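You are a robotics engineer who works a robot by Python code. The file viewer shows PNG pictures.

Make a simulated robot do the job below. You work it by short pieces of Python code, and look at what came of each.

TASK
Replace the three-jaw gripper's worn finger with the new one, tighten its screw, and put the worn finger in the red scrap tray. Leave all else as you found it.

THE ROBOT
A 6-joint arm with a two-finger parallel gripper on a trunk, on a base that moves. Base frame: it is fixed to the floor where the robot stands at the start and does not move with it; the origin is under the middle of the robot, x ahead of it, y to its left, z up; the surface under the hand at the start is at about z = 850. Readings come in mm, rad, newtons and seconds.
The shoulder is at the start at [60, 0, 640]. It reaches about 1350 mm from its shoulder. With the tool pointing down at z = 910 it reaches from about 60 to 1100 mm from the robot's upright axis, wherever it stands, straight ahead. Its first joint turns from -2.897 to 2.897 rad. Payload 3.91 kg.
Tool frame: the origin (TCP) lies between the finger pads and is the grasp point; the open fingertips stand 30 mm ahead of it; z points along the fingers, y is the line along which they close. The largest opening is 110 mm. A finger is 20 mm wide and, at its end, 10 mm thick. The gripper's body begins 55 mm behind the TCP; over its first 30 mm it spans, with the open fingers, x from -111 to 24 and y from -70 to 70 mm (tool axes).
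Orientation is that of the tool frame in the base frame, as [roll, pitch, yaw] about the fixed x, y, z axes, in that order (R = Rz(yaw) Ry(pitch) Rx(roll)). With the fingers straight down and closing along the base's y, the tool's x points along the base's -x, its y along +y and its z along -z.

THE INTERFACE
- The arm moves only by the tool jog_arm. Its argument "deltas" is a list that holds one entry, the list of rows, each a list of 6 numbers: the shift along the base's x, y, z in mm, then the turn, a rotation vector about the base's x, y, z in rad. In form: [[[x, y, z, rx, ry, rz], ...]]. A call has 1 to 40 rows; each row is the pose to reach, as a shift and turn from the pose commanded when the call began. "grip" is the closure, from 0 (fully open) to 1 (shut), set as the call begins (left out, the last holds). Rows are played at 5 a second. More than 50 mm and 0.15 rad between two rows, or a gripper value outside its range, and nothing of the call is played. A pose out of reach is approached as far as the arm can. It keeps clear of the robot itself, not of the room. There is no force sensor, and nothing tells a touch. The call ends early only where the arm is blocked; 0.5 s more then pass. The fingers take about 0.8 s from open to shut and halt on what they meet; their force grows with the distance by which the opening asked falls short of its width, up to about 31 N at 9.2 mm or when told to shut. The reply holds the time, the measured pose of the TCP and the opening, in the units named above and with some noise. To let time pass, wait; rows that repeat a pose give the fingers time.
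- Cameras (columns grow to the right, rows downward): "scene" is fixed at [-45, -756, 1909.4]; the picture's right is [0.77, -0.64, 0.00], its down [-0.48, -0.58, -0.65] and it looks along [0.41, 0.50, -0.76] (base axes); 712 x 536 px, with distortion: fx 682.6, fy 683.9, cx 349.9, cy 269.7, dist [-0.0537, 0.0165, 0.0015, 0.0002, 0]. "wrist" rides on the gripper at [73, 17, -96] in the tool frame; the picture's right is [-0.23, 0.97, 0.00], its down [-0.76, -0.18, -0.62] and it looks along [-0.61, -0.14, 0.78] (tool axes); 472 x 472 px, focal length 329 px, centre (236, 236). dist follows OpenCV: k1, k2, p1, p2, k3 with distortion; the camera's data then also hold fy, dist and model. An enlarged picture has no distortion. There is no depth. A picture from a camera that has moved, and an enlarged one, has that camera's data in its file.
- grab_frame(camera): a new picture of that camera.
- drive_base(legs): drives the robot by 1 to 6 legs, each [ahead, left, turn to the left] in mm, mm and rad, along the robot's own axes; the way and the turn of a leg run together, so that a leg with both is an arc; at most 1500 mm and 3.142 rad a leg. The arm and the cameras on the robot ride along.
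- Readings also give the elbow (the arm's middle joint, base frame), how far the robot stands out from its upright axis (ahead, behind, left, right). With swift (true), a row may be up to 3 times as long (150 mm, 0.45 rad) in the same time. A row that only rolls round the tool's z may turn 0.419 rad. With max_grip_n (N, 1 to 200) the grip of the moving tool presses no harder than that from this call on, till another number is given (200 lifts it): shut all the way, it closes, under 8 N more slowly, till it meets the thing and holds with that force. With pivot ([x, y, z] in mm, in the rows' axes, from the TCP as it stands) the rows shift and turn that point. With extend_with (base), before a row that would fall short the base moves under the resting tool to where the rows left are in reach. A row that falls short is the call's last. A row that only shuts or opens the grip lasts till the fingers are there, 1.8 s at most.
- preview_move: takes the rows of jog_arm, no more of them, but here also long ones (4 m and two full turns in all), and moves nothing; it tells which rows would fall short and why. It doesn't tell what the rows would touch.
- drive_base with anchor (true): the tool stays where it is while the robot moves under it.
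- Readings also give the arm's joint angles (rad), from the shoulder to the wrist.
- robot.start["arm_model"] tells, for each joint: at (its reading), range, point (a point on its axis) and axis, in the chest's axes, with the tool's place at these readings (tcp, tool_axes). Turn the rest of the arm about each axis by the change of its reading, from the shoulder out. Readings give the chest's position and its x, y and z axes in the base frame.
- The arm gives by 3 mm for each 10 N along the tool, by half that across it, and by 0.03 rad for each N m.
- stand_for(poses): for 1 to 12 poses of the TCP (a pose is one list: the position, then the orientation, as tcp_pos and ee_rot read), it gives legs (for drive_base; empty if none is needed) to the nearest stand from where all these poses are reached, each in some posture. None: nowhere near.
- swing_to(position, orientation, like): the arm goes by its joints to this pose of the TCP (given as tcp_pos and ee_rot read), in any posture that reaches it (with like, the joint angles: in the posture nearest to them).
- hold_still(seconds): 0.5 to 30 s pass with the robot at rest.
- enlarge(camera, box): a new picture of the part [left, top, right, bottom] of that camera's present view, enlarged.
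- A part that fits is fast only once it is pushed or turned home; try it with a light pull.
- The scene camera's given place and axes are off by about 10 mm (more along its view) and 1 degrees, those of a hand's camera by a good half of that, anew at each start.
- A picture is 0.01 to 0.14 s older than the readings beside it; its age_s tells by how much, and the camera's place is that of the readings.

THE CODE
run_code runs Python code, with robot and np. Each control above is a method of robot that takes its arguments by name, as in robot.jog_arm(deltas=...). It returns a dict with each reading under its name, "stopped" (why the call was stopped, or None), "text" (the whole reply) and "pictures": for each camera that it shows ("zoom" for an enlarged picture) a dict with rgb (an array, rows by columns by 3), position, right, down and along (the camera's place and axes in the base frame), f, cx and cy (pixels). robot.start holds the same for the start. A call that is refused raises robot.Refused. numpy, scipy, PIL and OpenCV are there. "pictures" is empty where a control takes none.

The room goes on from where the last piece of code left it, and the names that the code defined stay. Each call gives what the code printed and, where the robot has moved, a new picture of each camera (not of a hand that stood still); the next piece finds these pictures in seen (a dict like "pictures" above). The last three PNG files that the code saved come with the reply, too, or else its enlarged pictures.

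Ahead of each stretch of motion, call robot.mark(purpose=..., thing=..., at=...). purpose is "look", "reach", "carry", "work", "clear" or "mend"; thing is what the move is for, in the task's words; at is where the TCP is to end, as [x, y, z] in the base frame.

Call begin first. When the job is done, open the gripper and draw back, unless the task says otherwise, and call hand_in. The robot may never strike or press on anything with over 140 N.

Request:
begin()

```text
The code runs in /workdir/runs/start0.
t: 0.0
tcp_pos: [588.4, 86.9, 1159.4]
ee_rot: [-3.14, 0.001, -3.141]
grip_width: 109.9
joint angles: [-0.166, -0.08, 0.0, 1.494, 0.0, 1.726, 0.166]
elbow: [58.9, -2.9, 1236.7]
robot x, y, heading: [0.8, -0.1, 0.001]
stands out: [703.0, 305.0, 305.0, 305.0]
chest position: [61.4, -0.5, 640.3]
chest axes: [[1.0, 0.0, -0.0026], [0.0, 1.0, -0.0003], [0.0026, 0.0003, 1.0]]
at 0 s; pictures: scene, wrist
```

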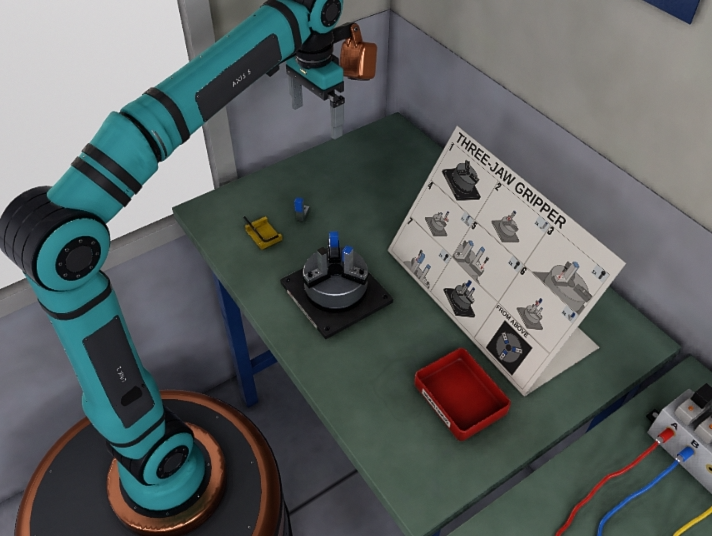

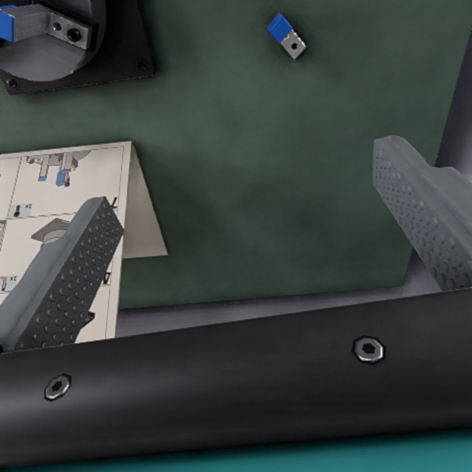

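```python
from PIL import Image
import json
print({k:(v if k not in('pictures','text') else None) for k,v in robot.start.items()})
def sv(p,n): Image.fromarray(np.asarray(p['rgb']).astype('uint8')).save(n)
for n,b in [('a',[385,120,635,400]),('b',[270,215,400,345]),('c',[230,180,330,260])]:
    r=robot.enlarge(camera='scene',box=b)
    p=r['pictures']['zoom']; print(p['rgb'].shape,{k:v for k,v in p.items() if k!='rgb'})
    sv(p,n+'.png')
```

```text
{'stopped': None, 'text': None, 't': 0.0, 'tcp_pos': [588.4, 86.9, 1159.4], 'ee_rot': [-3.14, 0.001, -3.141], 'grip_width': 109.9, 'joint angles': [-0.166, -0.08, 0.0, 1.494, 0.0, 1.726, 0.166], 'elbow': [58.9, -2.9, 1236.7], 'robot x, y, heading': [0.8, -0.1, 0.001], 'stands out': [703.0, 305.0, 305.0, 305.0], 'chest position': [61.4, -0.5, 640.3], 'chest axes': [[1.0, 0.0, -0.0026], [0.0, 1.0, -0.0003], [0.0026, 0.0003, 1.0]], 'pictures': None, 'arm_model': {'at': [-0.16616, -0.08098, 0.0, 1.494, -0.00052, 1.72683, 0.16598], 'range': [[-2.86234, 2.86234], [-1.46608, 2.05949], [0.0, 0.0], [0.03491, 2.56563], [-2.86234, 2.86234], [-2.00713, 2.00713], [-3.00197, 3.00197]], 'point': [[-1.3, -0.1, -149.3], [-1.6, -0.2, 0.7], [-16.3, -2.6, 177.9], [-5.0, -0.6, 595.3], [158.2, 26.7, 668.9], [520.5, 87.5, 728.3], [520.8, 87.5, 658.3]], 'axis': [[0.0026, 0.0003, -1.0], [-0.1653, 0.9862, -0.0002], [0.0, 0.0, 0.0], [-0.1653, 0.9862, -0.0002], [0.9736, 0.1632, 0.1596], [-0.1652, 0.9863, -0.0006], [0.0043, 0.0001, -1.0]], 'slides': [False, False, False, False, False, False, False], 'tcp': [521.4, 87.5, 523.3], 'tool_axes': [[-1.0, 0.0, -0.0043], [0.0, 1.0, 0.0001], [0.0043, 0.0001, -1.0]]}}
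(539, 712, 3) {'position': array([ -45. , -756. , 1909.4]), 'right': array([ 0.7722, -0.6354,  0.    ]), 'down': array([-0.4813, -0.5849, -0.6528]), 'along': array([ 0.4148,  0.5041, -0.7575]), 'f': 1301.6, 'cx': 47.4, 'cy': 288.5, 'age_s': 0.039}
(539, 712, 3) {'position': array([ -45. , -756. , 1909.4]), 'right': array([ 0.7722, -0.6354,  0.    ]), 'down': array([-0.4813, -0.5849, -0.6528]), 'along': array([ 0.4148,  0.5041, -0.7575]), 'f': 2830.8, 'cx': 418.0, 'cy': 226.9, 'age_s': 0.039}
(539, 712, 3) {'position': array([ -45. , -756. , 1909.4]), 'right': array([ 0.7722, -0.6354,  0.    ]), 'down': array([-0.4813, -0.5849, -0.6528]), 'along': array([ 0.4148,  0.5041, -0.7575]), 'f': 4590.0, 'cx': 827.0, 'cy': 603.9, 'age_s': 0.039}
at 0 s; pictures: a.png, b.png, c.png
```

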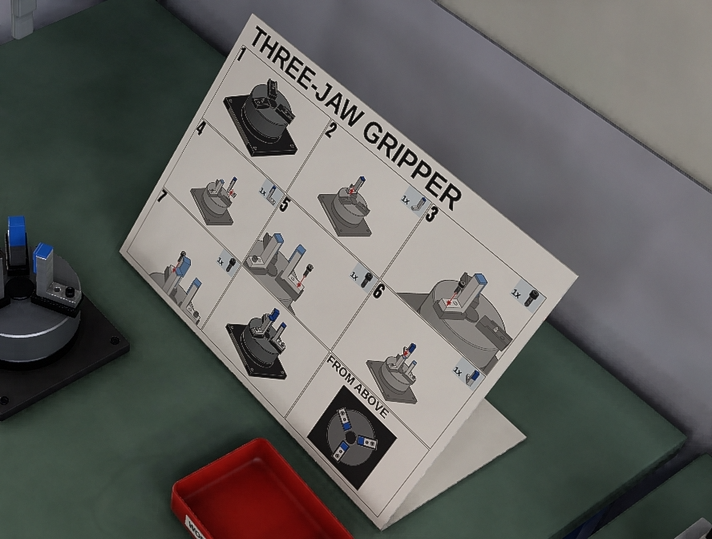

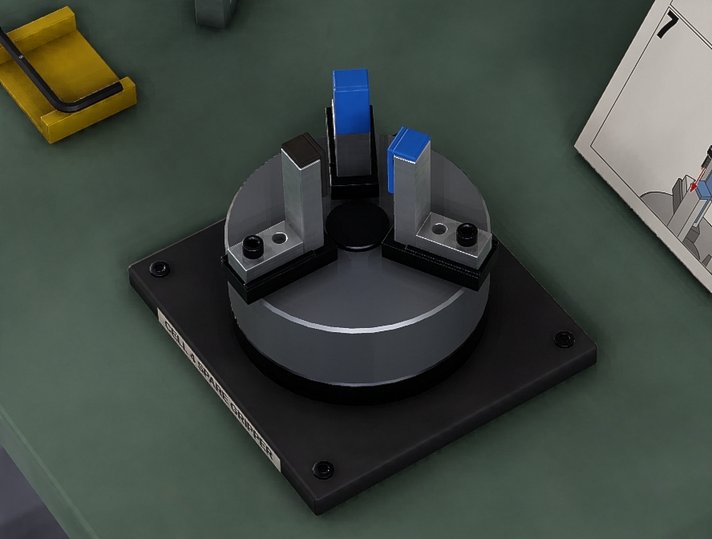

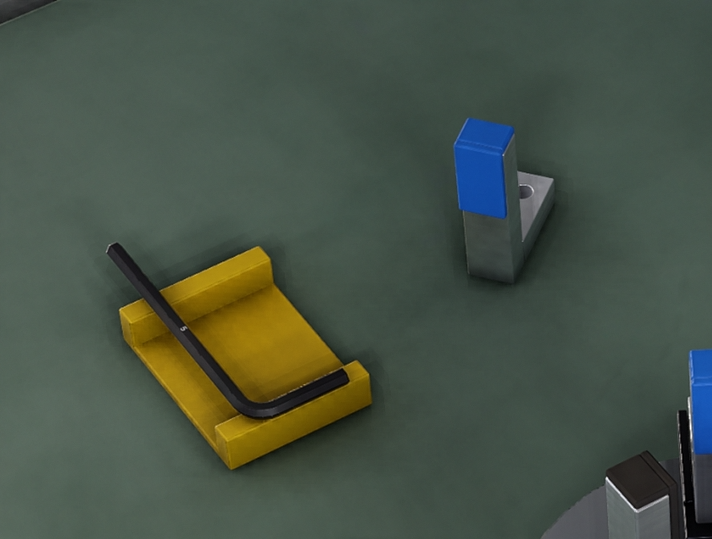

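```python
for n,b in [('a',[400,140,520,250]),('b',[490,190,620,330]),('c',[388,210,508,330])]:
    r=robot.enlarge(camera='scene',box=b)
    p=r['pictures']['zoom']
    sv(p,n+'.png')
```

```text
at 0 s; pictures: a.png, b.png, c.png
```

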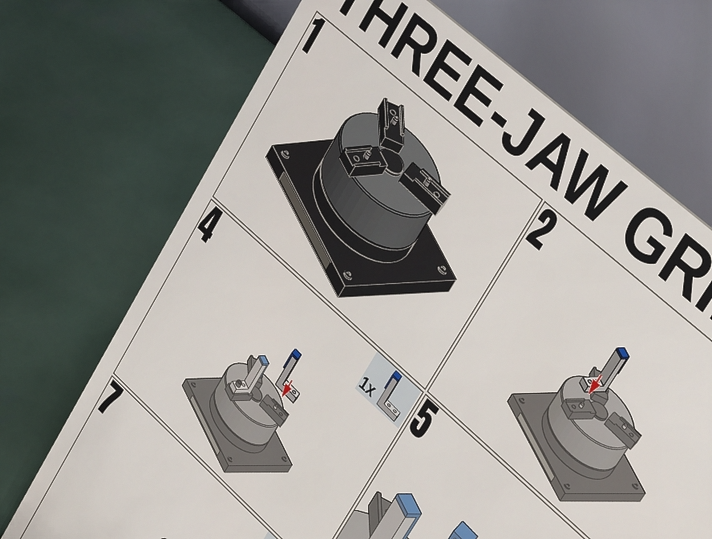

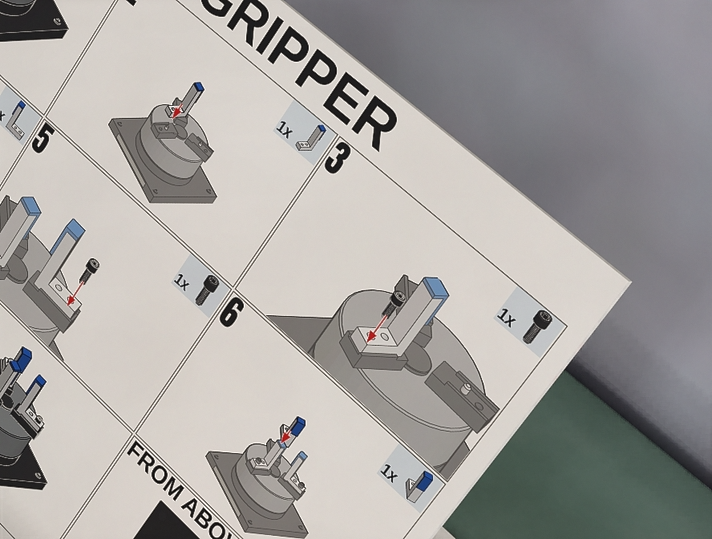

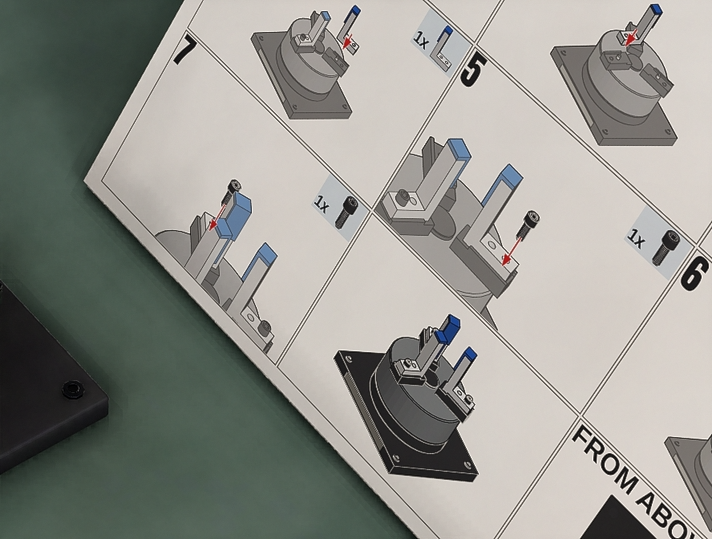

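```python
for n,b in [('a',[520,245,600,320]),('b',[295,235,355,295]),('c',[480,300,560,385])]:
    r=robot.enlarge(camera='scene',box=b)
    p=r['pictures']['zoom']
    sv(p,n+'.png')
```

```text
at 0 s; pictures: a.png, b.png, c.png
```

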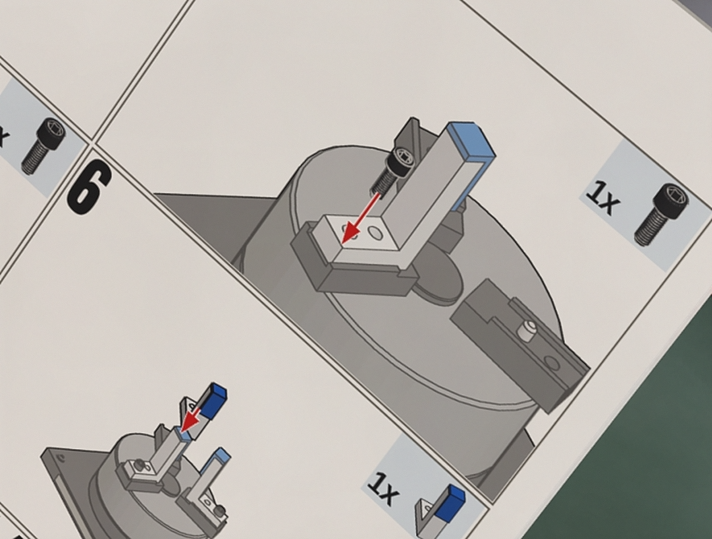

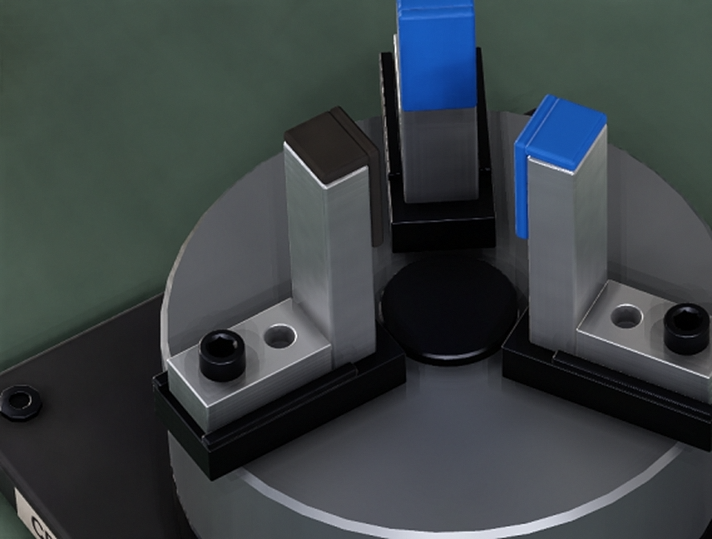

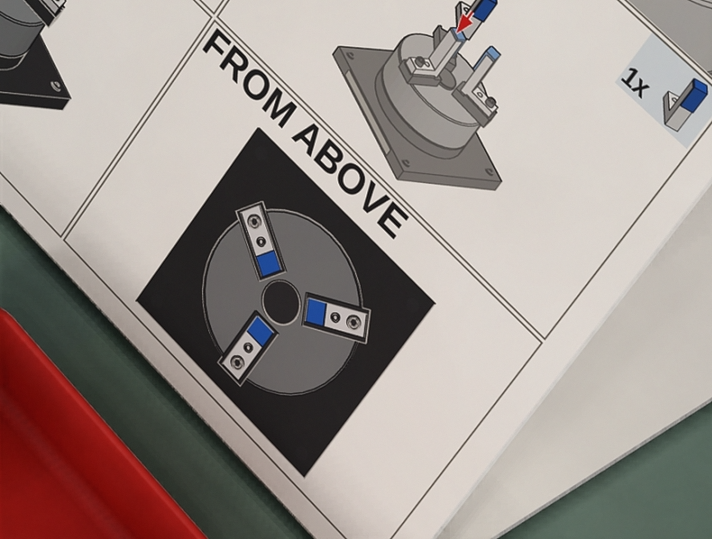

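```python
for n,c,b in [('a','wrist',[246,0,326,80]),('b','wrist',[0,0,120,120]),('c','scene',[400,335,525,450])]:
    r=robot.enlarge(camera=c,box=b)
    p=r['pictures']['zoom']
    sv(p,n+'.png');print({k:v for k,v in p.items() if k!='rgb'})
print({k:v for k,v in robot.start['pictures']['wrist'].items() if k!='rgb'})
print({k:v for k,v in robot.start['pictures']['scene'].items() if k!='rgb'})
```

```text
{'position': array([ 515.2,  106.1, 1254.7]), 'right': array([ 2.277e-01,  9.737e-01, -3.000e-04]), 'down': array([ 0.7632, -0.1783,  0.6211]), 'along': array([ 0.6047, -0.1416, -0.7838]), 'f': 1943.6, 'cx': -59.0, 'cy': 1392.4, 'age_s': 0.019}
{'position': array([ 515.2,  106.1, 1254.7]), 'right': array([ 2.277e-01,  9.737e-01, -3.000e-04]), 'down': array([ 0.7632, -0.1783,  0.6211]), 'along': array([ 0.6047, -0.1416, -0.7838]), 'f': 1295.7, 'cx': 928.3, 'cy': 928.3, 'age_s': 0.019}
{'position': array([ -45. , -756. , 1909.4]), 'right': array([ 0.7722, -0.6354,  0.    ]), 'down': array([-0.4813, -0.5849, -0.6528]), 'along': array([ 0.4148,  0.5041, -0.7575]), 'f': 3178.2, 'cx': -170.9, 'cy': -303.6, 'age_s': 0.039}
{'position': array([ 515.2,  106.1, 1254.7]), 'right': array([ 2.277e-01,  9.737e-01, -3.000e-04]), 'down': array([ 0.7632, -0.1783,  0.6211]), 'along': array([ 0.6047, -0.1416, -0.7838]), 'f': 329.4, 'cx': 236.0, 'cy': 236.0, 'age_s': 0.019}
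{'position': array([ -45. , -756. , 1909.4]), 'right': array([ 0.7722, -0.6354,  0.    ]), 'down': array([-0.4813, -0.5849, -0.6528]), 'along': array([ 0.4148,  0.5041, -0.7575]), 'f': 682.6, 'cx': 349.9, 'cy': 269.7, 'fy': 683.9, 'dist': array([-0.0537,  0.0165,  0.0015,  0.0002,  0.    ]), 'model': 'radial', 'age_s': 0.039}
at 0 s; pictures: a.png, b.png, c.png
```

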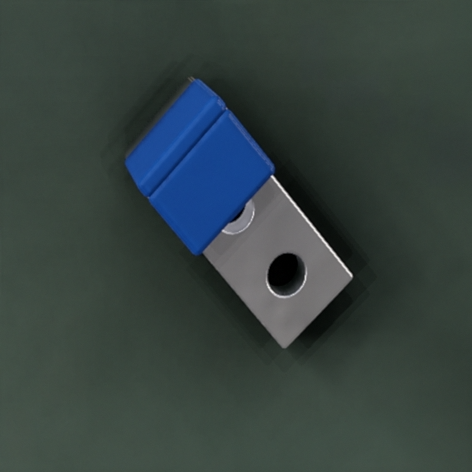

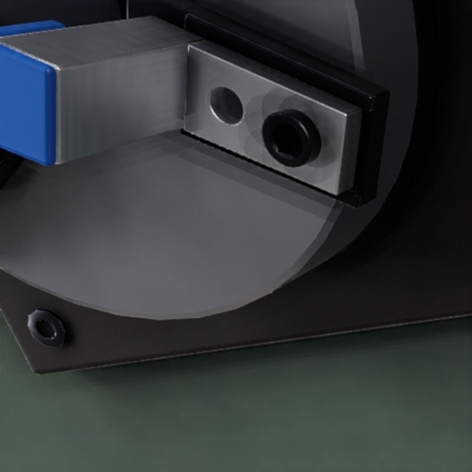

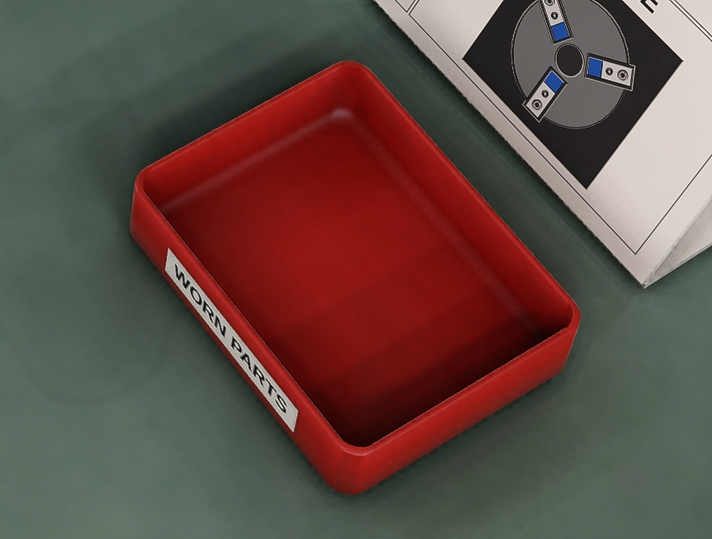

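```python
import cv2
from scipy.spatial.transform import Rotation as Rot
from scipy.optimize import least_squares
np.set_printoptions(precision=3,suppress=True,linewidth=150)
def camR(p): 
    M=np.array([p['right'],p['down'],p['along']]).T
    U,_,Vt=np.linalg.svd(M); return U@Vt
def ray(p,u,v):
    if 'dist' in p:
        K=np.array([[p['f'],0,p['cx']],[0,p['fy'],p['cy']],[0,0,1]])
        x,y=cv2.undistortPoints(np.array([[[u,v]]],float),K,p['dist'])[0,0]
    else: x,y=(u-p['cx'])/p['f'],(v-p['cy'])/p['f']
    d=camR(p)@np.array([x,y,1.]); return np.array(p['position'],float),d/np.linalg.norm(d)
def onz(p,u,v,z):
    o,d=ray(p,u,v); return o+d*(z-o[2])/d[2]
def proj(p,X):
    q=(np.atleast_2d(X)-p['position'])@camR(p)
    return np.squeeze(np.c_[q[:,0]/q[:,2]*p['f']+p['cx'],q[:,1]/q[:,2]*p['f']+p['cy']])
def tri(obs):
    A=np.zeros((3,3));b=np.zeros(3);rs=[]
    for p,u,v in obs:
        o,d=ray(p,u,v);M=np.eye(3)-np.outer(d,d);A+=M;b+=M@o;rs.append((o,M))
    X=np.linalg.solve(A,b);return X,[round(float(np.linalg.norm(M@(X-o))),2) for o,M in rs]
def Z(c,b,n=None):
    p=robot.enlarge(camera=c,box=[float(x) for x in b])['pictures']['zoom']
    if n: sv(p,n+'.png')
    return p
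S0=robot.start['pictures']['scene'];W0=robot.start['pictures']['wrist']
sK=Z('scene',[230,180,330,260]);sG=Z('scene',[270,215,400,345]);sF=Z('scene',[295,235,355,295]);wN=Z('wrist',[246,0,326,80]);wG=Z('wrist',[0,0,120,120])
print('new finger hole',tri([(sK,525,191),(wN,287,275)]))
print('new finger corner',tri([(sK,554,179),(wN,287,348)]))
print('plate screw',tri([(sG,564,338),(wG,44,325)]))
for n,uv in dict(a=(172,208),b=(405,536),c=(398,112),d=(680,345)).items(): print('table',n,onz(S0,*uv,850))
for n,uv in dict(tip=(113,247),bend=(250,420),short=(347,376)).items(): print('key',n,onz(sK,*uv,868))
for n,uv in dict(a=(231,469),b=(371,403),c=(123,338)).items(): print('holder',n,onz(sK,*uv,850))
for n,uv in dict(a=(319,514),b=(596,364),c=(130,281)).items(): print('plate',n,onz(sG,*uv,850))
k=Z('scene',[240,210,290,255],'a')
k2=Z('scene',[280,40,390,145],'b')
```

```text
new finger hole (array([584.606, 157.924, 839.497]), [6.42, 6.42])
new finger corner (array([596.263, 156.54 , 839.424]), [6.94, 6.94])
plate screw (array([ 544.513, -156.466,  860.68 ]), [5.65, 5.65])
table a [343.89  341.705 850.   ]
table b [ 257.066 -522.594  850.   ]
table c [969.874 282.9   850.   ]
table d [ 898.563 -592.379  850.   ]
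key tip [444.372 199.472 868.   ]
key bend [434.894 108.928 868.   ]
key short [469.1   105.161 868.   ]
holder a [426.622 110.386 850.   ]
holder b [476.984 105.601 850.   ]
holder c [432.307 179.398 850.   ]
plate a [ 390.974 -155.374  850.   ]
plate b [ 545.765 -170.905  850.   ]
plate c [404.973  11.151 850.   ]
at 0 s; pictures: a.png, b.png
```

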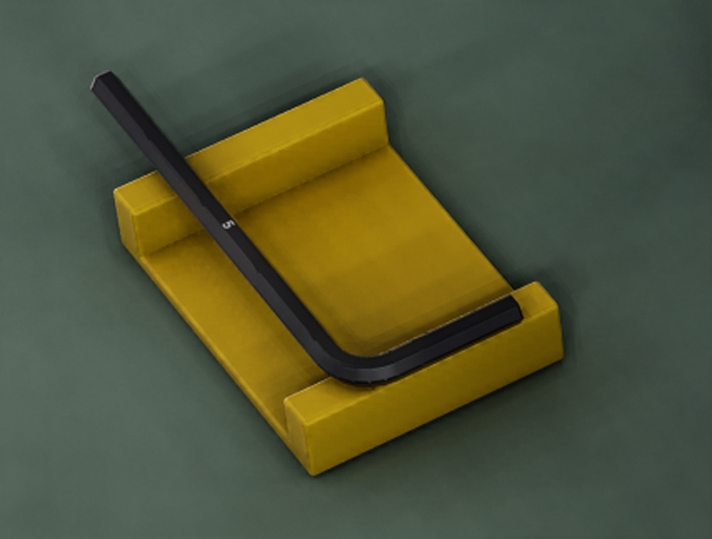

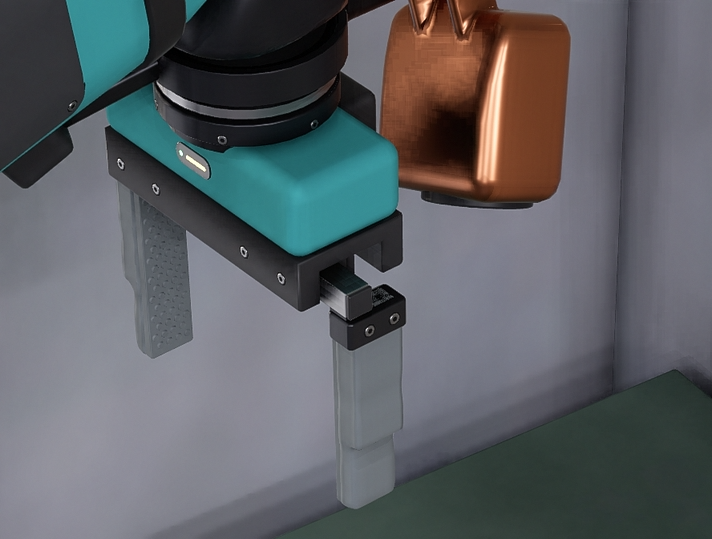

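```python
def vert(p,bot,top,z0):
    B=onz(p,*bot,z0);o,d=ray(p,*top)
    t=((B-o)[:2]@d[:2])/(d[:2]@d[:2]);return B,(o+t*d)
# chuck centre from plate corners
print(vert(sG,(319,514),(317,497),850))
for uv in [(322,468),(564,338),(160,268)]: print(onz(sG,*uv,863))
C=(onz(sG,564,338,863)+onz(sG,160,268,863))/2;print('C',C)
o,d=ray(sF,449,305);t=((C-o)[:2]@d[:2])/(d[:2]@d[:2]);print('hub top',o+t*d)
zf=925
for n,uv in dict(pl=(292,297),pn=(331,345),fl=(167,358),fn=(207,408),pin=(280,335),scb=(223,364),pin2=(627,316)).items(): print(n,onz(sF,*uv,zf))
print('post',vert(sF,(331,345),(325,184),zf))
print('screw',vert(sF,(223,364),(221,346),zf))
print('foot',vert(sF,(209,432),(207,408),zf-8))
print('holder',vert(k,(313,475),(306,420),850))
# own finger
tcp=np.array(robot.start['tcp_pos']);R0=Rot.from_euler('xyz',robot.start['ee_rot']).as_matrix()
for q in [(10,-55,30),(10,-65,30),(-10,-65,30),(10,55,30),(-10,55,30),(10,65,30)]: print(q,proj(k2,tcp+R0@np.array(q)))
f1=Z('scene',[320,95,365,145],'a')
f2=Z('scene',[298,255,334,285],'b')
w=Z('wrist',[0,170,180,360],'c')
```

```text
(array([ 390.974, -155.374,  850.   ]), array([ 390.53 , -155.053,  863.351]))
[ 402.361 -143.639  863.   ]
[ 537.227 -156.884  863.   ]
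[415.369  -0.823 863.   ]
C [476.298 -78.853 863.   ]
hub top [476.199 -78.778 920.557]
pl [449.543 -58.909 925.   ]
pn [447.703 -74.721 925.   ]
fl [418.86 -55.64 925.  ]
fn [417.072 -71.906 925.   ]
pin [441.099 -65.696 925.   ]
scb [426.952 -64.44  925.   ]
pin2 [ 501.014 -108.149  925.   ]
post (array([447.703, -74.721, 925.   ]), array([447.971, -74.915, 975.713]))
screw (array([426.952, -64.44 , 925.   ]), array([426.819, -64.349, 930.849]))
foot (array([417.184, -71.845, 917.   ]), array([417.136, -71.812, 924.864]))
holder (array([426.608, 110.27 , 850.   ]), array([426.76 , 110.187, 864.172]))
(10, -55, 30) [378.942 472.219]
(10, -65, 30) [396.435 485.633]
(-10, -65, 30) [439.38  463.485]
(10, 55, 30) [195.469 331.536]
(-10, 55, 30) [237.698 311.388]
(10, 65, 30) [179.562 319.34 ]
at 0 s; pictures: a.png, b.png, c.png
```

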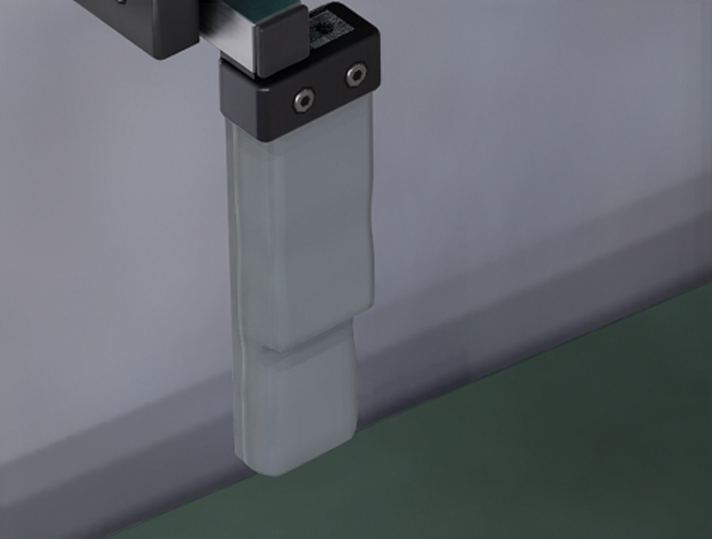

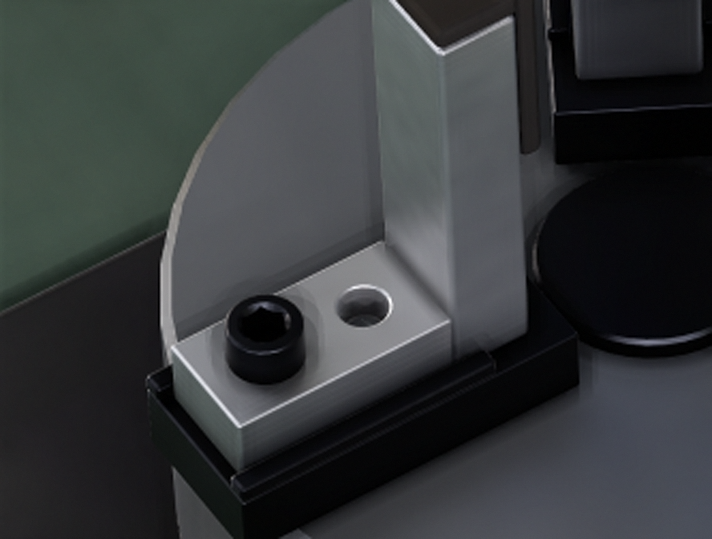

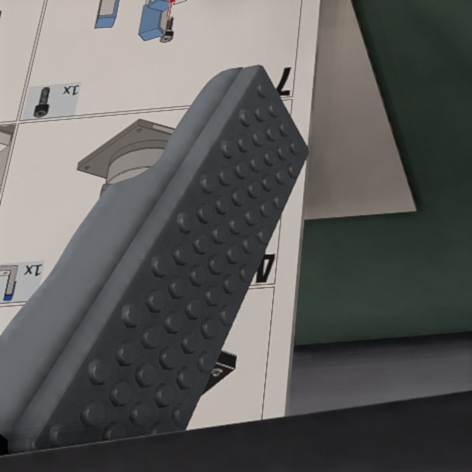

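```python
for i in range(5):
    r=robot.grab_frame(camera='wrist')
    print({k:v for k,v in r.items() if k not in('pictures',)}, r['pictures']['wrist']['position'],r['pictures']['wrist']['along'])
wl=Z('wrist',[60,180,140,260],'a');wr=Z('wrist',[360,120,440,200],'b');wr2=Z('wrist',[300,120,472,300],'c')
```

```text
{'stopped': None, 'text': 'taken', 'taken': ''} [ 515.2  106.1 1254.7] [ 0.605 -0.142 -0.784]
{'stopped': None, 'text': 'taken', 'taken': ''} [ 515.2  106.1 1254.7] [ 0.605 -0.142 -0.784]
{'stopped': None, 'text': 'taken', 'taken': ''} [ 515.2  106.1 1254.7] [ 0.605 -0.142 -0.784]
{'stopped': None, 'text': 'taken', 'taken': ''} [ 515.2  106.1 1254.7] [ 0.605 -0.142 -0.784]
{'stopped': None, 'text': 'taken', 'taken': ''} [ 515.2  106.1 1254.7] [ 0.605 -0.142 -0.784]
at 0 s; pictures: a.png, b.png, c.png
```

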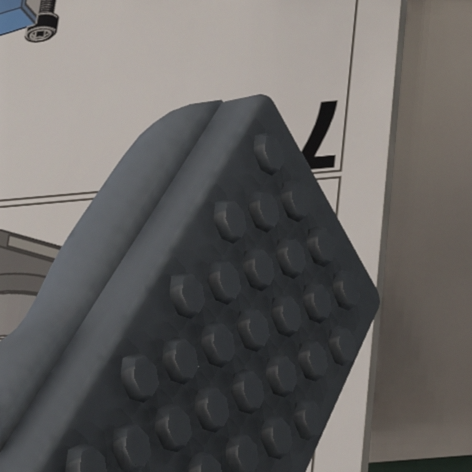

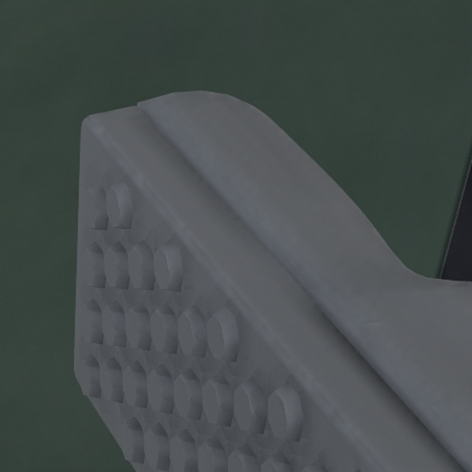

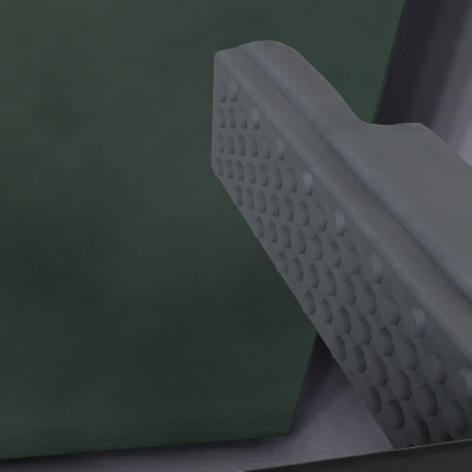

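```python
def pose(r): return np.array(r['tcp_pos'],float),Rot.from_euler('xyz',r['ee_rot']).as_matrix()
p0,R0=pose(robot.start)
Rc0=R0.T@camR(W0);tc0=R0.T@(W0['position']-p0);print(Rc0,tc0)
for p,q,uv in [(wl,(10,-55,30),(267,92)),(wl,(-10,-55,30),(381,300)),(wr,(10,55,30),(82,116)),(wr,(-10,55,30),(75,377))]:
    o,d=ray(p,*uv);o=R0.T@(o-p0);d=R0.T@d
    print(q,proj(p,p0+R0@np.array(q)),uv,o+d*(q[1]-o[1])/d[1],o+d*(q[2]-o[2])/d[2])
def rv(R): return Rot.from_matrix(R).as_rotvec()
def RV(v): return Rot.from_rotvec(np.array(v,float)).as_matrix()
def Rz(deg): return RV([0,0,np.radians(deg)])
def az(deg): return np.array([np.cos(np.radians(deg)),np.sin(np.radians(deg)),0])
UP=np.array([0,0,1.])
def frame(x,z): 
    z=np.array(z,float);z/=np.linalg.norm(z);x=np.array(x,float);x=x-z*(x@z);x/=np.linalg.norm(x);return np.array([x,np.cross(z,x),z]).T
def Rpick(l,t=30): return frame(-az(l),np.sin(np.radians(t))*az(l-90)-np.cos(np.radians(t))*UP)
def Ruse(l,t=30): return RV(az(l)*np.pi/2)@Rpick(l,t)
cmd=[p0.copy(),R0.copy()]
def rows_of(ps): return [list(map(float,np.r_[p-cmd[0],rv(R@cmd[1].T)])) for p,R in ps]
ps=[(np.array([430,155,895.]),Rpick(84)),(np.array([430,155,1000.]),Rpick(84)),(np.array([400,50,1050.]),Rz(50)@RV(az(84)*np.pi/4)@Rpick(84))]
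for l in (170,200,230,260):
    ps.append((np.array([430,-70,985.])+45*az(l)+25*az(l-90),Ruse(l)))
print(robot.preview_move(deltas=[rows_of(ps)])['text'])
```

```text
[[-0.228 -0.764 -0.604]
 [ 0.974 -0.18  -0.141]
 [-0.001 -0.62   0.785]] [ 73.093  19.091 -95.404]
(10, -55, 30) [272.897 115.426] (267, 92) [ 11.55  -55.     30.901] [ 11.989 -54.471  30.   ]
(-10, -55, 30) [386.854 318.478] (381, 300) [ -8.522 -55.     30.607] [ -8.129 -54.643  30.   ]
(10, 55, 30) [ -3.581 151.744] (82, 116) [19.571 55.    13.146] [11.261 60.575 30.   ]
(-10, 55, 30) [ -3.013 403.433] (75, 377) [ 1.977 55.    13.184] [-9.036 60.561 30.   ]
would fall short: row 5, 6 (row 5: joint 6 at its end (1 is at the shoulder); short by 1.0 mm and 0.349 rad; another posture of the arm reaches the last pose; with extend_with the robot looks for a place from which the rows are in reach)
at 0 s; pictures: scene, wrist
```

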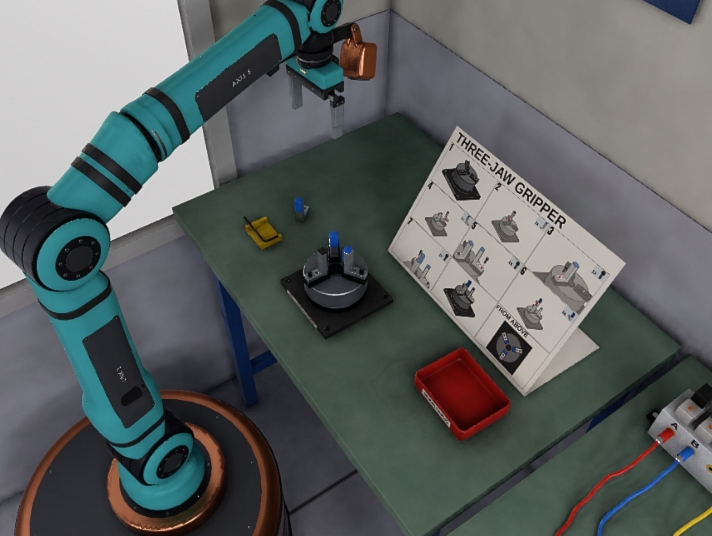

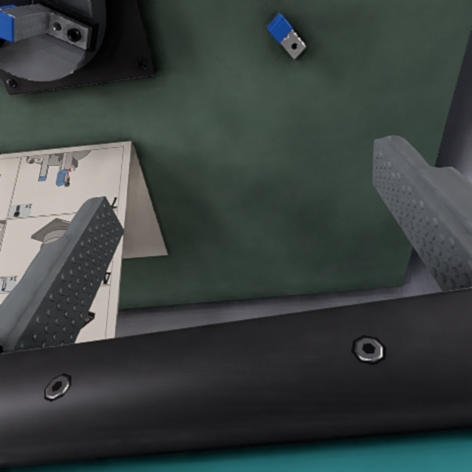

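```python
AM=robot.start['arm_model'];q0=np.array(AM['at']);rng=np.array(AM['range'])
chest=np.array(robot.start['chest position']);CA=np.array(robot.start['chest axes']).T
def fk(q,full=False):
    R=np.eye(3);t=np.zeros(3);pts=[]
    for i in range(7):
        a=np.array(AM['axis'][i]);c=np.array(AM['point'][i]);pts.append(chest+CA@(R@c+t))
        if i==2: continue
        Ri=RV(a/np.linalg.norm(a)*(q[i]-q0[i]));t=R@(c-Ri@c)+t;R=R@Ri
    out=chest+CA@(R@np.array(AM['tcp'])+t),CA@R@np.array(AM['tool_axes']).T
    return out+(np.array(pts),) if full else out
def ik(p,R,qi):
    def f(q):
        a,b=fk(q);return np.r_[(a-p)/300,rv(b@R.T),1e-4*(q-qi)]
    return least_squares(f,qi).x
def Rpick(l,t=30): return frame(az(l),np.sin(np.radians(t))*az(l-90)-np.cos(np.radians(t))*UP)
def Ruse(l,t=30): return RV(az(l)*np.pi/2)@Rpick(l,t)
print(fk(q0))
q=ik(np.array([425,190,890.]),Rpick(84),q0+np.array([0,0,0,0,0,0,1.4]));print('pick',q)
q=ik(np.array([400,100,1030.]),Rz(45)@RV(az(84)*np.pi/4)@Rpick(84),q);print(q)
for l in range(140,290,15):
    P=np.array([430,-70,975.])+76*az(l)-22*az(l+90)+12*UP
    q=ik(P,Ruse(l),q);print(l,q,fk(q,True)[2][[3,5]].round().tolist())
```

```text
(array([ 584.161,   87.157, 1162.218]), array([[-1.   ,  0.   ,  0.002],
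       [-0.   ,  1.   , -0.   ],
       [-0.002, -0.   , -1.   ]]))
pick [-0.653 -0.423 -0.     2.323 -0.455  0.898  2.553]
[-0.338 -0.324  0.     1.96  -0.089  1.752  1.223]
140 [-0.292 -0.197  0.     2.114 -0.586  2.108  0.926] [[-8.0, -21.0, 1231.0], [500.0, 132.0, 1089.0]]
155 [-0.357 -0.283  0.     2.184 -0.735  2.006  0.749] [[-54.0, -43.0, 1223.0], [445.0, 143.0, 1089.0]]
170 [-0.402 -0.381  0.     2.254 -0.866  1.877  0.575] [[-104.0, -70.0, 1208.0], [390.0, 140.0, 1089.0]]
185 [-0.417 -0.489  0.     2.321 -0.975  1.713  0.394] [[-157.0, -97.0, 1186.0], [337.0, 122.0, 1089.0]]
200 [-0.38  -0.601  0.     2.377 -1.051  1.495  0.194] [[-216.0, -111.0, 1156.0], [290.0, 92.0, 1089.0]]
215 [-0.255 -0.703  0.     2.419 -1.064  1.191 -0.05 ] [[-277.0, -89.0, 1123.0], [253.0, 50.0, 1089.0]]
230 [-0.004 -0.773  0.     2.443 -0.913  0.785 -0.429] [[-321.0, -2.0, 1098.0], [228.0, 0.0, 1089.0]]
245 [ 0.33  -0.778  0.     2.444 -0.217  0.439 -1.32 ] [[-302.0, 123.0, 1096.0], [217.0, -55.0, 1089.0]]
260 [ 0.599 -0.716  0.     2.424  0.744  0.554 -2.457] [[-233.0, 199.0, 1119.0], [220.0, -110.0, 1089.0]]
275 [ 0.739 -0.616  0.     2.384  1.039  0.832 -2.921] [[-165.0, 205.0, 1152.0], [238.0, -163.0, 1089.0]]
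at 0 s; pictures: none, as the robot has not moved
```

```python
import time
def mosaic(n=4):
    s=472/n;img=np.zeros((472*n,472*n,3),np.uint8);info=[]
    for j in range(n):
        for i in range(n):
            p=Z('wrist',[i*s,j*s,(i+1)*s,(j+1)*s]);img[j*472:(j+1)*472,i*472:(i+1)*472]=p['rgb'];info.append((p['f'],p['cx']+i*472,p['cy']+j*472))
    m=dict(p);m['rgb']=img;m['f'],m['cx'],m['cy']=np.mean(info,0);m['spread']=np.ptp(info,axis=0);return m
t=time.time();M0=mosaic();print(time.time()-t,M0['f'],M0['cx'],M0['cy'],M0['spread'])
V={0:dict(m=M0,r=robot.start,cmd=(p0.copy(),R0.copy()))}
def camat(p,R): 
    Rc=R@Rc0;return dict(position=p+R@tc0,right=Rc[:,0],down=Rc[:,1],along=Rc[:,2],f=329.4,cx=236,cy=236)
def interp(a,b,s): return (a[0]+(b[0]-a[0])*s, RV(rv(b[1]@a[1].T)*s)@a[1])
pre=(np.array([440,185,866.])-85*Rpick(84)[:,2],Rpick(84));print(pre[0])
for s in (0.3,0.45,0.6,0.75,1):
    c=camat(*interp((p0,R0),pre,s));print(s,c['position'].round(),proj(c,[[430,-70,945],[440,150,866],[585,158,860],[476,-79,930]]).round().tolist())
```

```text
9.248473405838013 1317.7000000000003 944.0 944.0 [0. 0. 0.]
[397.733 189.442 939.612]
0.3 [ 461.  161. 1183.] [[-86.0, 180.0], [127.0, -77.0], [262.0, 76.0], [-14.0, 209.0]]
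0.45 [ 439.  188. 1149.] [[-23.0, 297.0], [100.0, 3.0], [266.0, 100.0], [43.0, 300.0]]
0.6 [ 419.  213. 1115.] [[67.0, 378.0], [109.0, 83.0], [286.0, 118.0], [122.0, 362.0]]
0.75 [ 402.  235. 1083.] [[171.0, 423.0], [146.0, 146.0], [320.0, 122.0], [214.0, 395.0]]
1 [ 374.  265. 1032.] [[361.0, 430.0], [250.0, 193.0], [403.0, 78.0], [385.0, 387.0]]
at 0 s; pictures: 047_zoom.png, 048_zoom.png, 049_zoom.png
```

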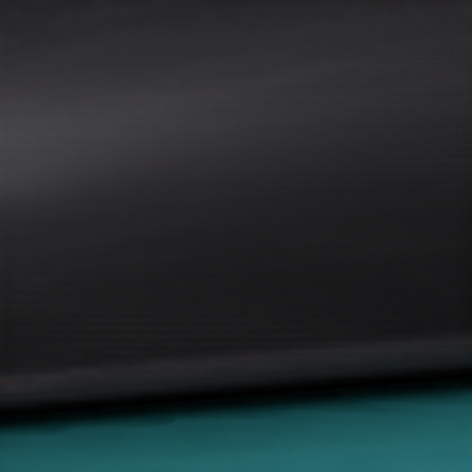

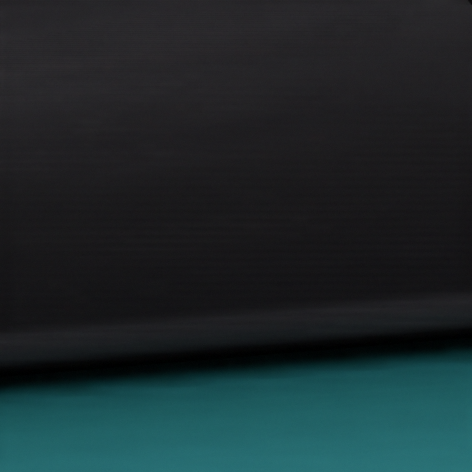

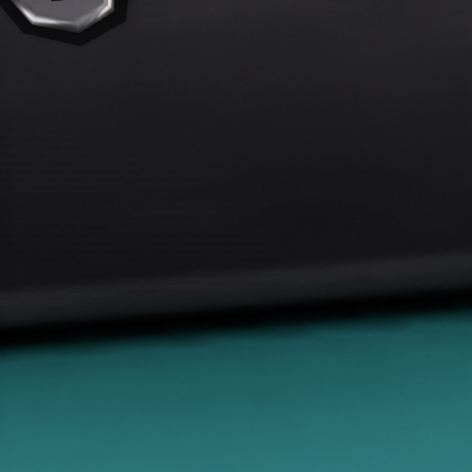

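```python
def Rdown(xaz): return frame(az(xaz),-UP)
last=robot.start;LOG=[]
def path(wps,v=32.,w=0.11,ease=True):
    """rows through waypoints from the commanded pose, even speed with soft ends"""
    P=[(cmd[0],cmd[1])]+list(wps)
    L=[max(np.linalg.norm(b[0]-a[0])/v,np.linalg.norm(rv(b[1]@a[1].T))/w,1e-6) for a,b in zip(P,P[1:])]
    T=sum(L);c=np.r_[0,np.cumsum(L)];n=max(1,int(np.ceil(T*(1.05 if ease else 1)))+(1 if ease and T>1 else 0))
    out=[]
    for i in range(1,n+1):
        u=i/n
        if ease: u=0.5*u+0.5*(3*u*u-2*u**3)
        s=u*T;j=min(np.searchsorted(c,s-1e-9)-1,len(L)-1);j=max(j,0)
        out.append(interp(P[j],P[j+1],(s-c[j])/L[j]))
    return out
def play(ps,**kw):
    global last
    for i in range(0,len(ps),40):
        ch=ps[i:i+40]
        r=robot.jog_arm(deltas=[rows_of(ch)],**kw);last=r
        cmd[0],cmd[1]=ch[-1][0].copy(),ch[-1][1].copy()
        p,R=pose(r);LOG.append((cmd[0].copy(),cmd[1].copy(),p,R,r['grip_width']))
        print('t',r['t'],'cmd',cmd[0].round(1),'err',(p-cmd[0]).round(1),'rot',(rv(R@cmd[1].T)*1000).round(0),'w',r['grip_width'],'STOP '+str(r['stopped']) if r['stopped'] else '')
        if r['stopped']: print(r['text']);raise RuntimeError('stopped')
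    return r
def go(*wps,v=32.,w=0.11,**kw): return play(path(wps,v,w),**kw)
def G(width): return float(np.clip(1-width/110,0,1))
def keep(k,n=4): 
    V[k]=dict(m=mosaic(n),r=last,cmd=(cmd[0].copy(),cmd[1].copy()),scene=robot.grab_frame(camera='scene')['pictures']['scene']);return V[k]['m']
A=(np.array([455,75,1065.]),Rdown(112))
c=camat(*A);print(c['position'].round(),proj(c,[[430,-70,945],[440,110,866],[585,158,860],[476,-79,930]]).round().tolist())
robot.mark(purpose='reach',thing='hex key',at=[430,186,887])
r=go(A,grip=G(80));print(r['text'])
m=keep(1);sv(m,'m.png')
```

```text
[ 445.  150. 1160.] [[183.0, 274.0], [221.0, 39.0], [424.0, -1.0], [231.0, 275.0]]
t 3.9 cmd [ 455.   75. 1065.] err [-1.9  1.7  0.8] rot [ 5.  1. -2.] w 79.8 
t: 3.9
tcp_pos: [453.1, 76.7, 1065.8]
ee_rot: [3.141, -0.005, 1.953]
grip_width: 79.8
joint angles: [-0.188, -0.328, 0.0, 1.881, 0.005, 1.588, 1.377]
elbow: [-83.0, -29.5, 1215.6]
joints allow a turn about the tool's z of: [1.571, -4.363]
robot x, y, heading: [0.8, -0.1, 0.001]
stands out: [516.0, 305.0, 305.0, 305.0]
chest position: [60.9, -0.4, 640.4]
chest axes: [[1.0, 0.0, -0.0014], [0.0, 1.0, -0.0001], [0.0014, 0.0001, 1.0]]
at 4 s; pictures: scene, wrist, m.png
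```

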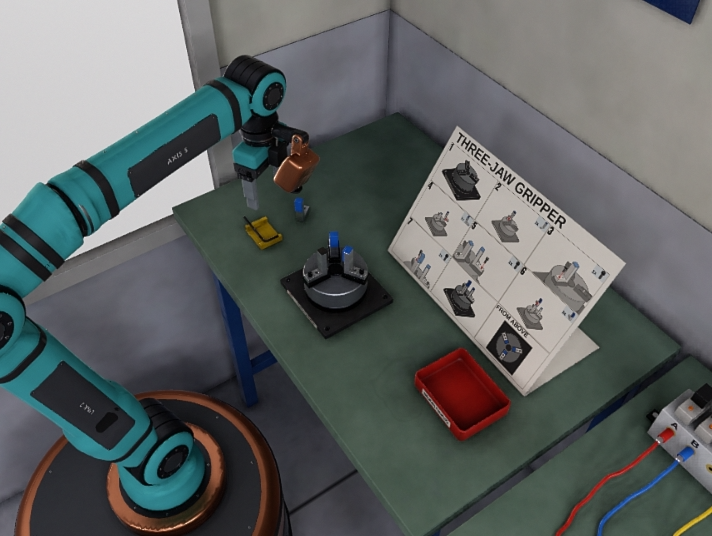

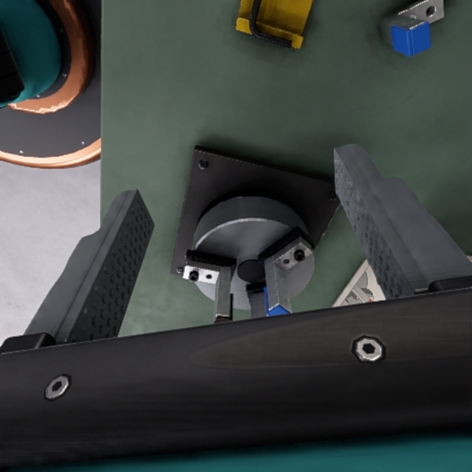

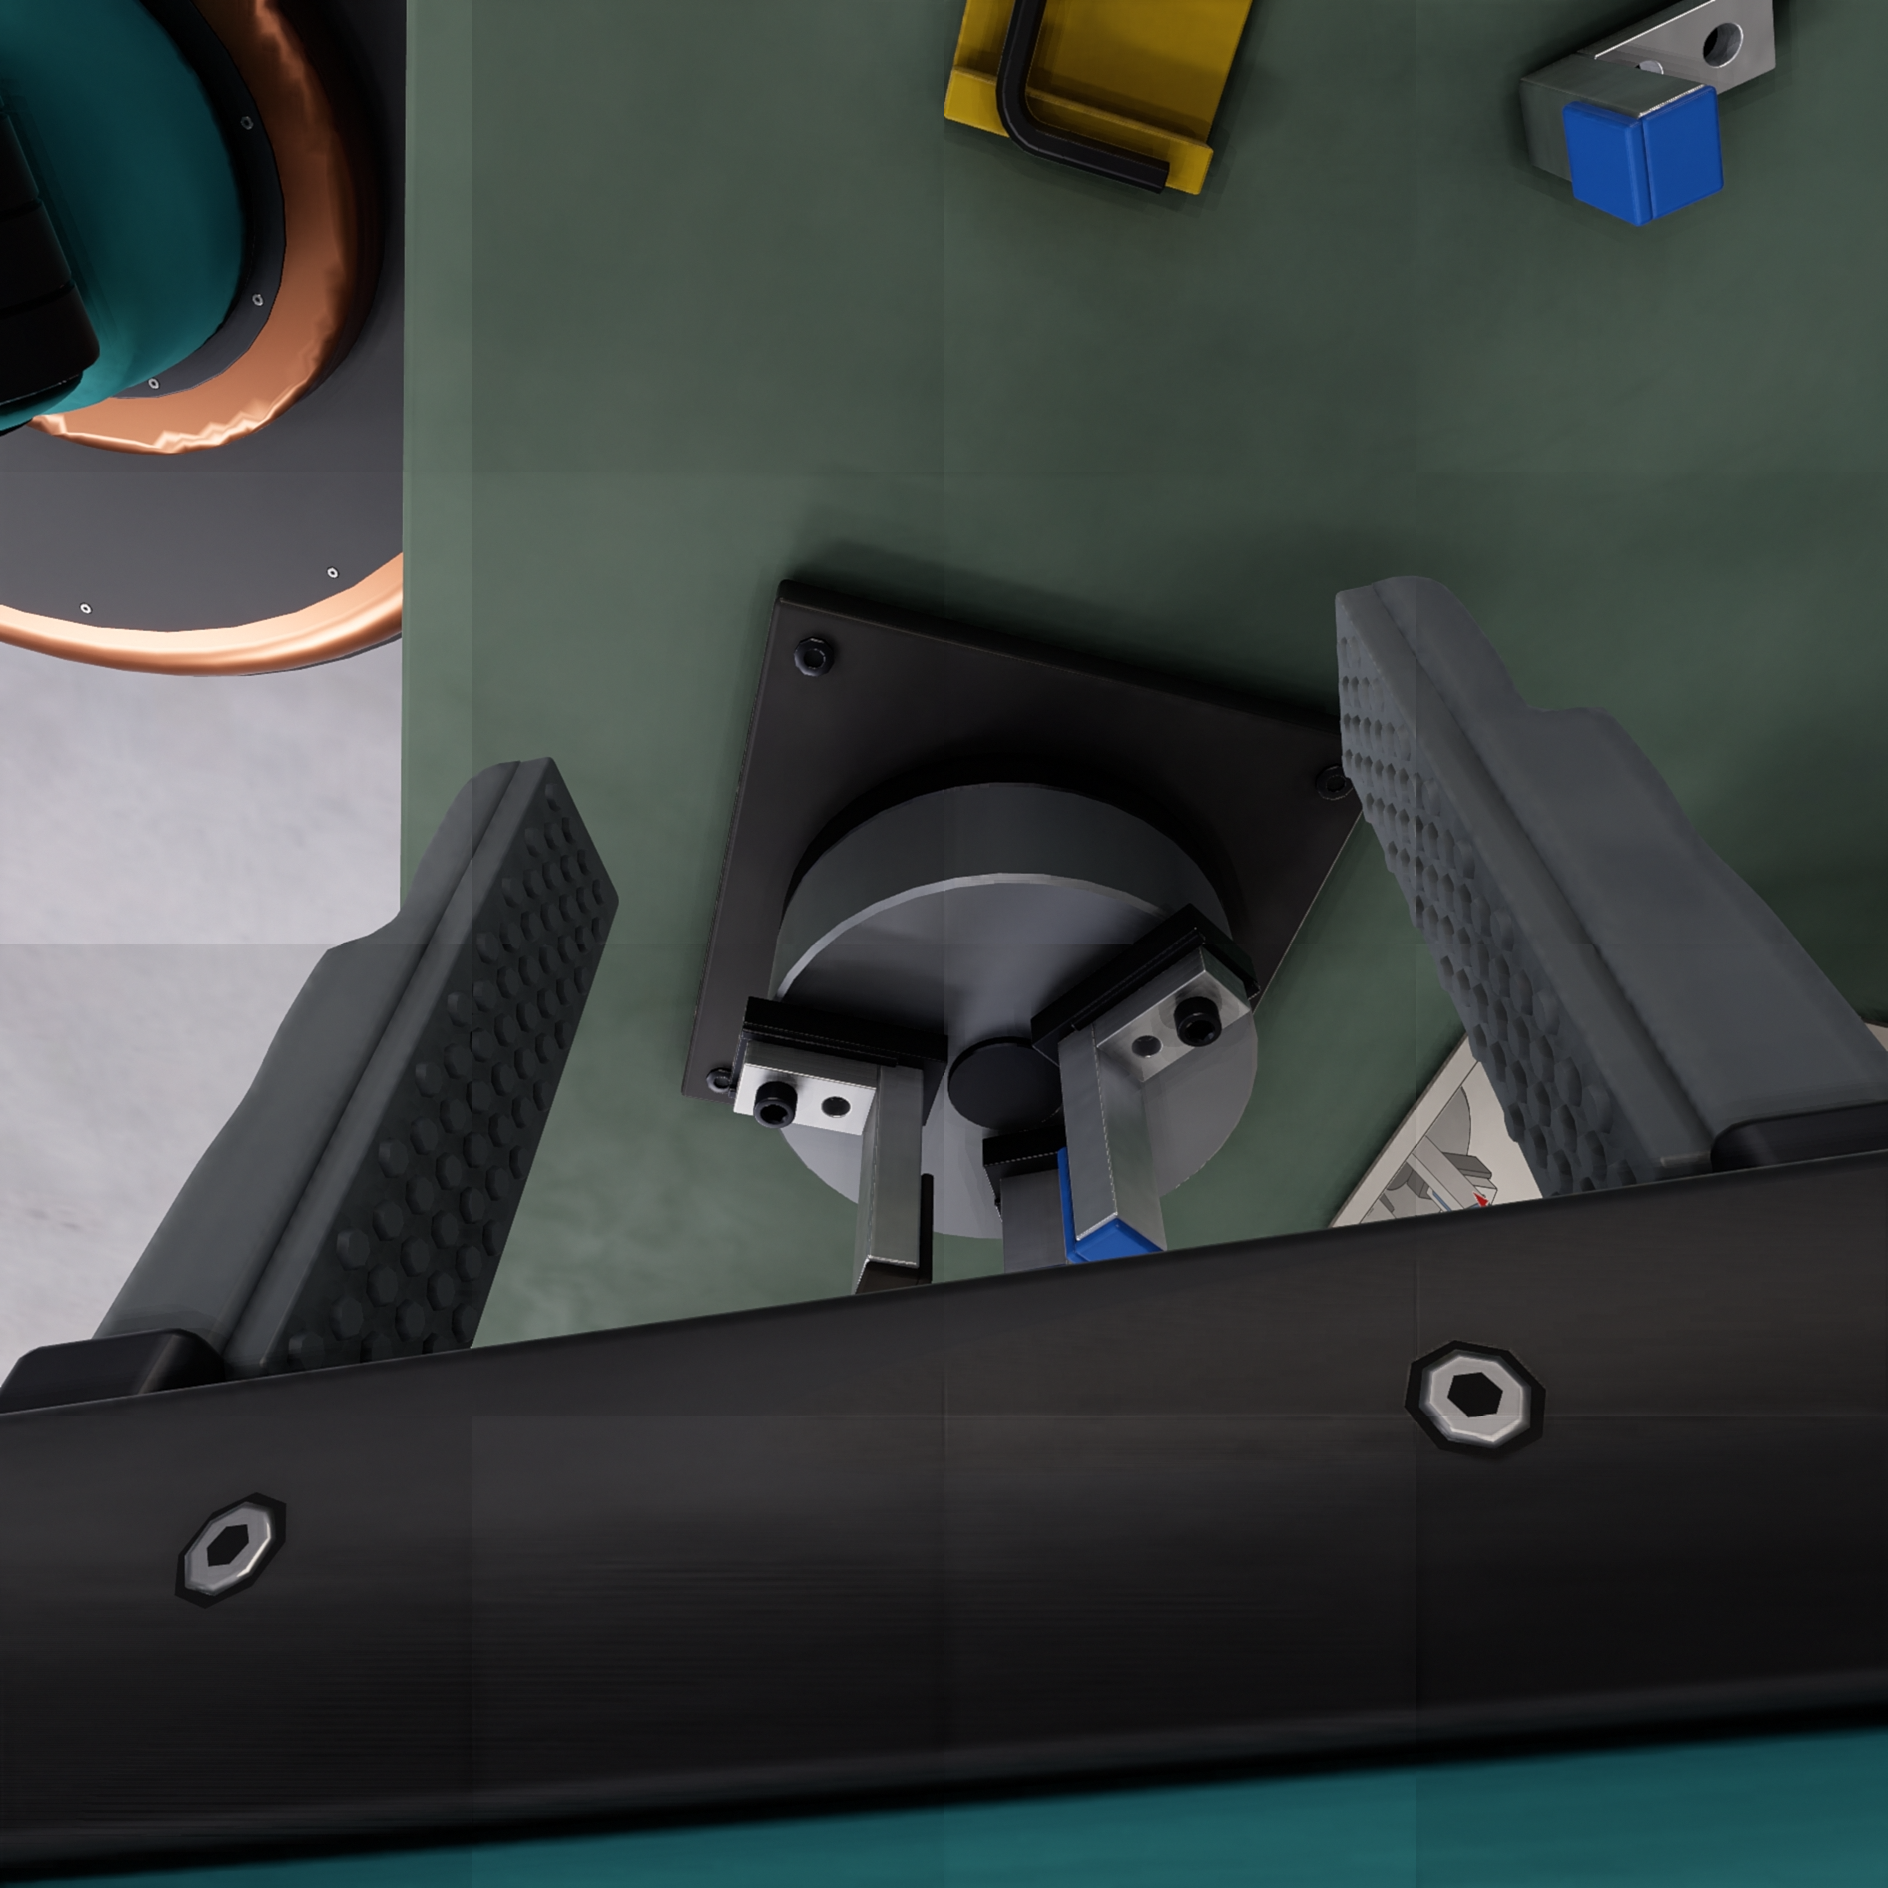

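```python
for k_ in V:
    p,R=pose(V[k_]['r']);m=V[k_]['m'];print(R.T@(m['position']-p),rv(Rc0.T@R.T@camR(m))*1000, 'cmd',V[k_]['cmd'][1].T@(m['position']-V[k_]['cmd'][0]),rv(Rc0.T@V[k_]['cmd'][1].T@camR(m))*1000)
def boost(p,n,g=0.5,box=None,s=1):
    im=np.asarray(p['rgb']).astype(float)/255
    if box: im=im[box[1]:box[3],box[0]:box[2]]
    im=(im**g*255).clip(0,255).astype('uint8')
    if s!=1: im=cv2.resize(im,None,fx=s,fy=s,interpolation=cv2.INTER_CUBIC)
    Image.fromarray(im).save(n+'.png')
z1s=Z('wrist',[178,256,222,300]);boost(z1s,'a',0.5,s=2)
z1k=Z('wrist',[232,0,312,80]);boost(z1k,'b',0.5,s=2)
z1c=Z('wrist',[170,215,320,330]);boost(z1c,'c',0.6,s=2)
```

```text
[ 73.093  19.091 -95.404] [ 0. -0. -0.] cmd [ 73.093  19.091 -95.404] [ 0. -0. -0.]
[ 70.922  17.595 -95.836] [-1.641 -2.618 -0.993] cmd [ 72.699  16.538 -97.   ] [ 3.363 -4.156  0.045]
at 4 s; pictures: a.png, b.png, c.png
```

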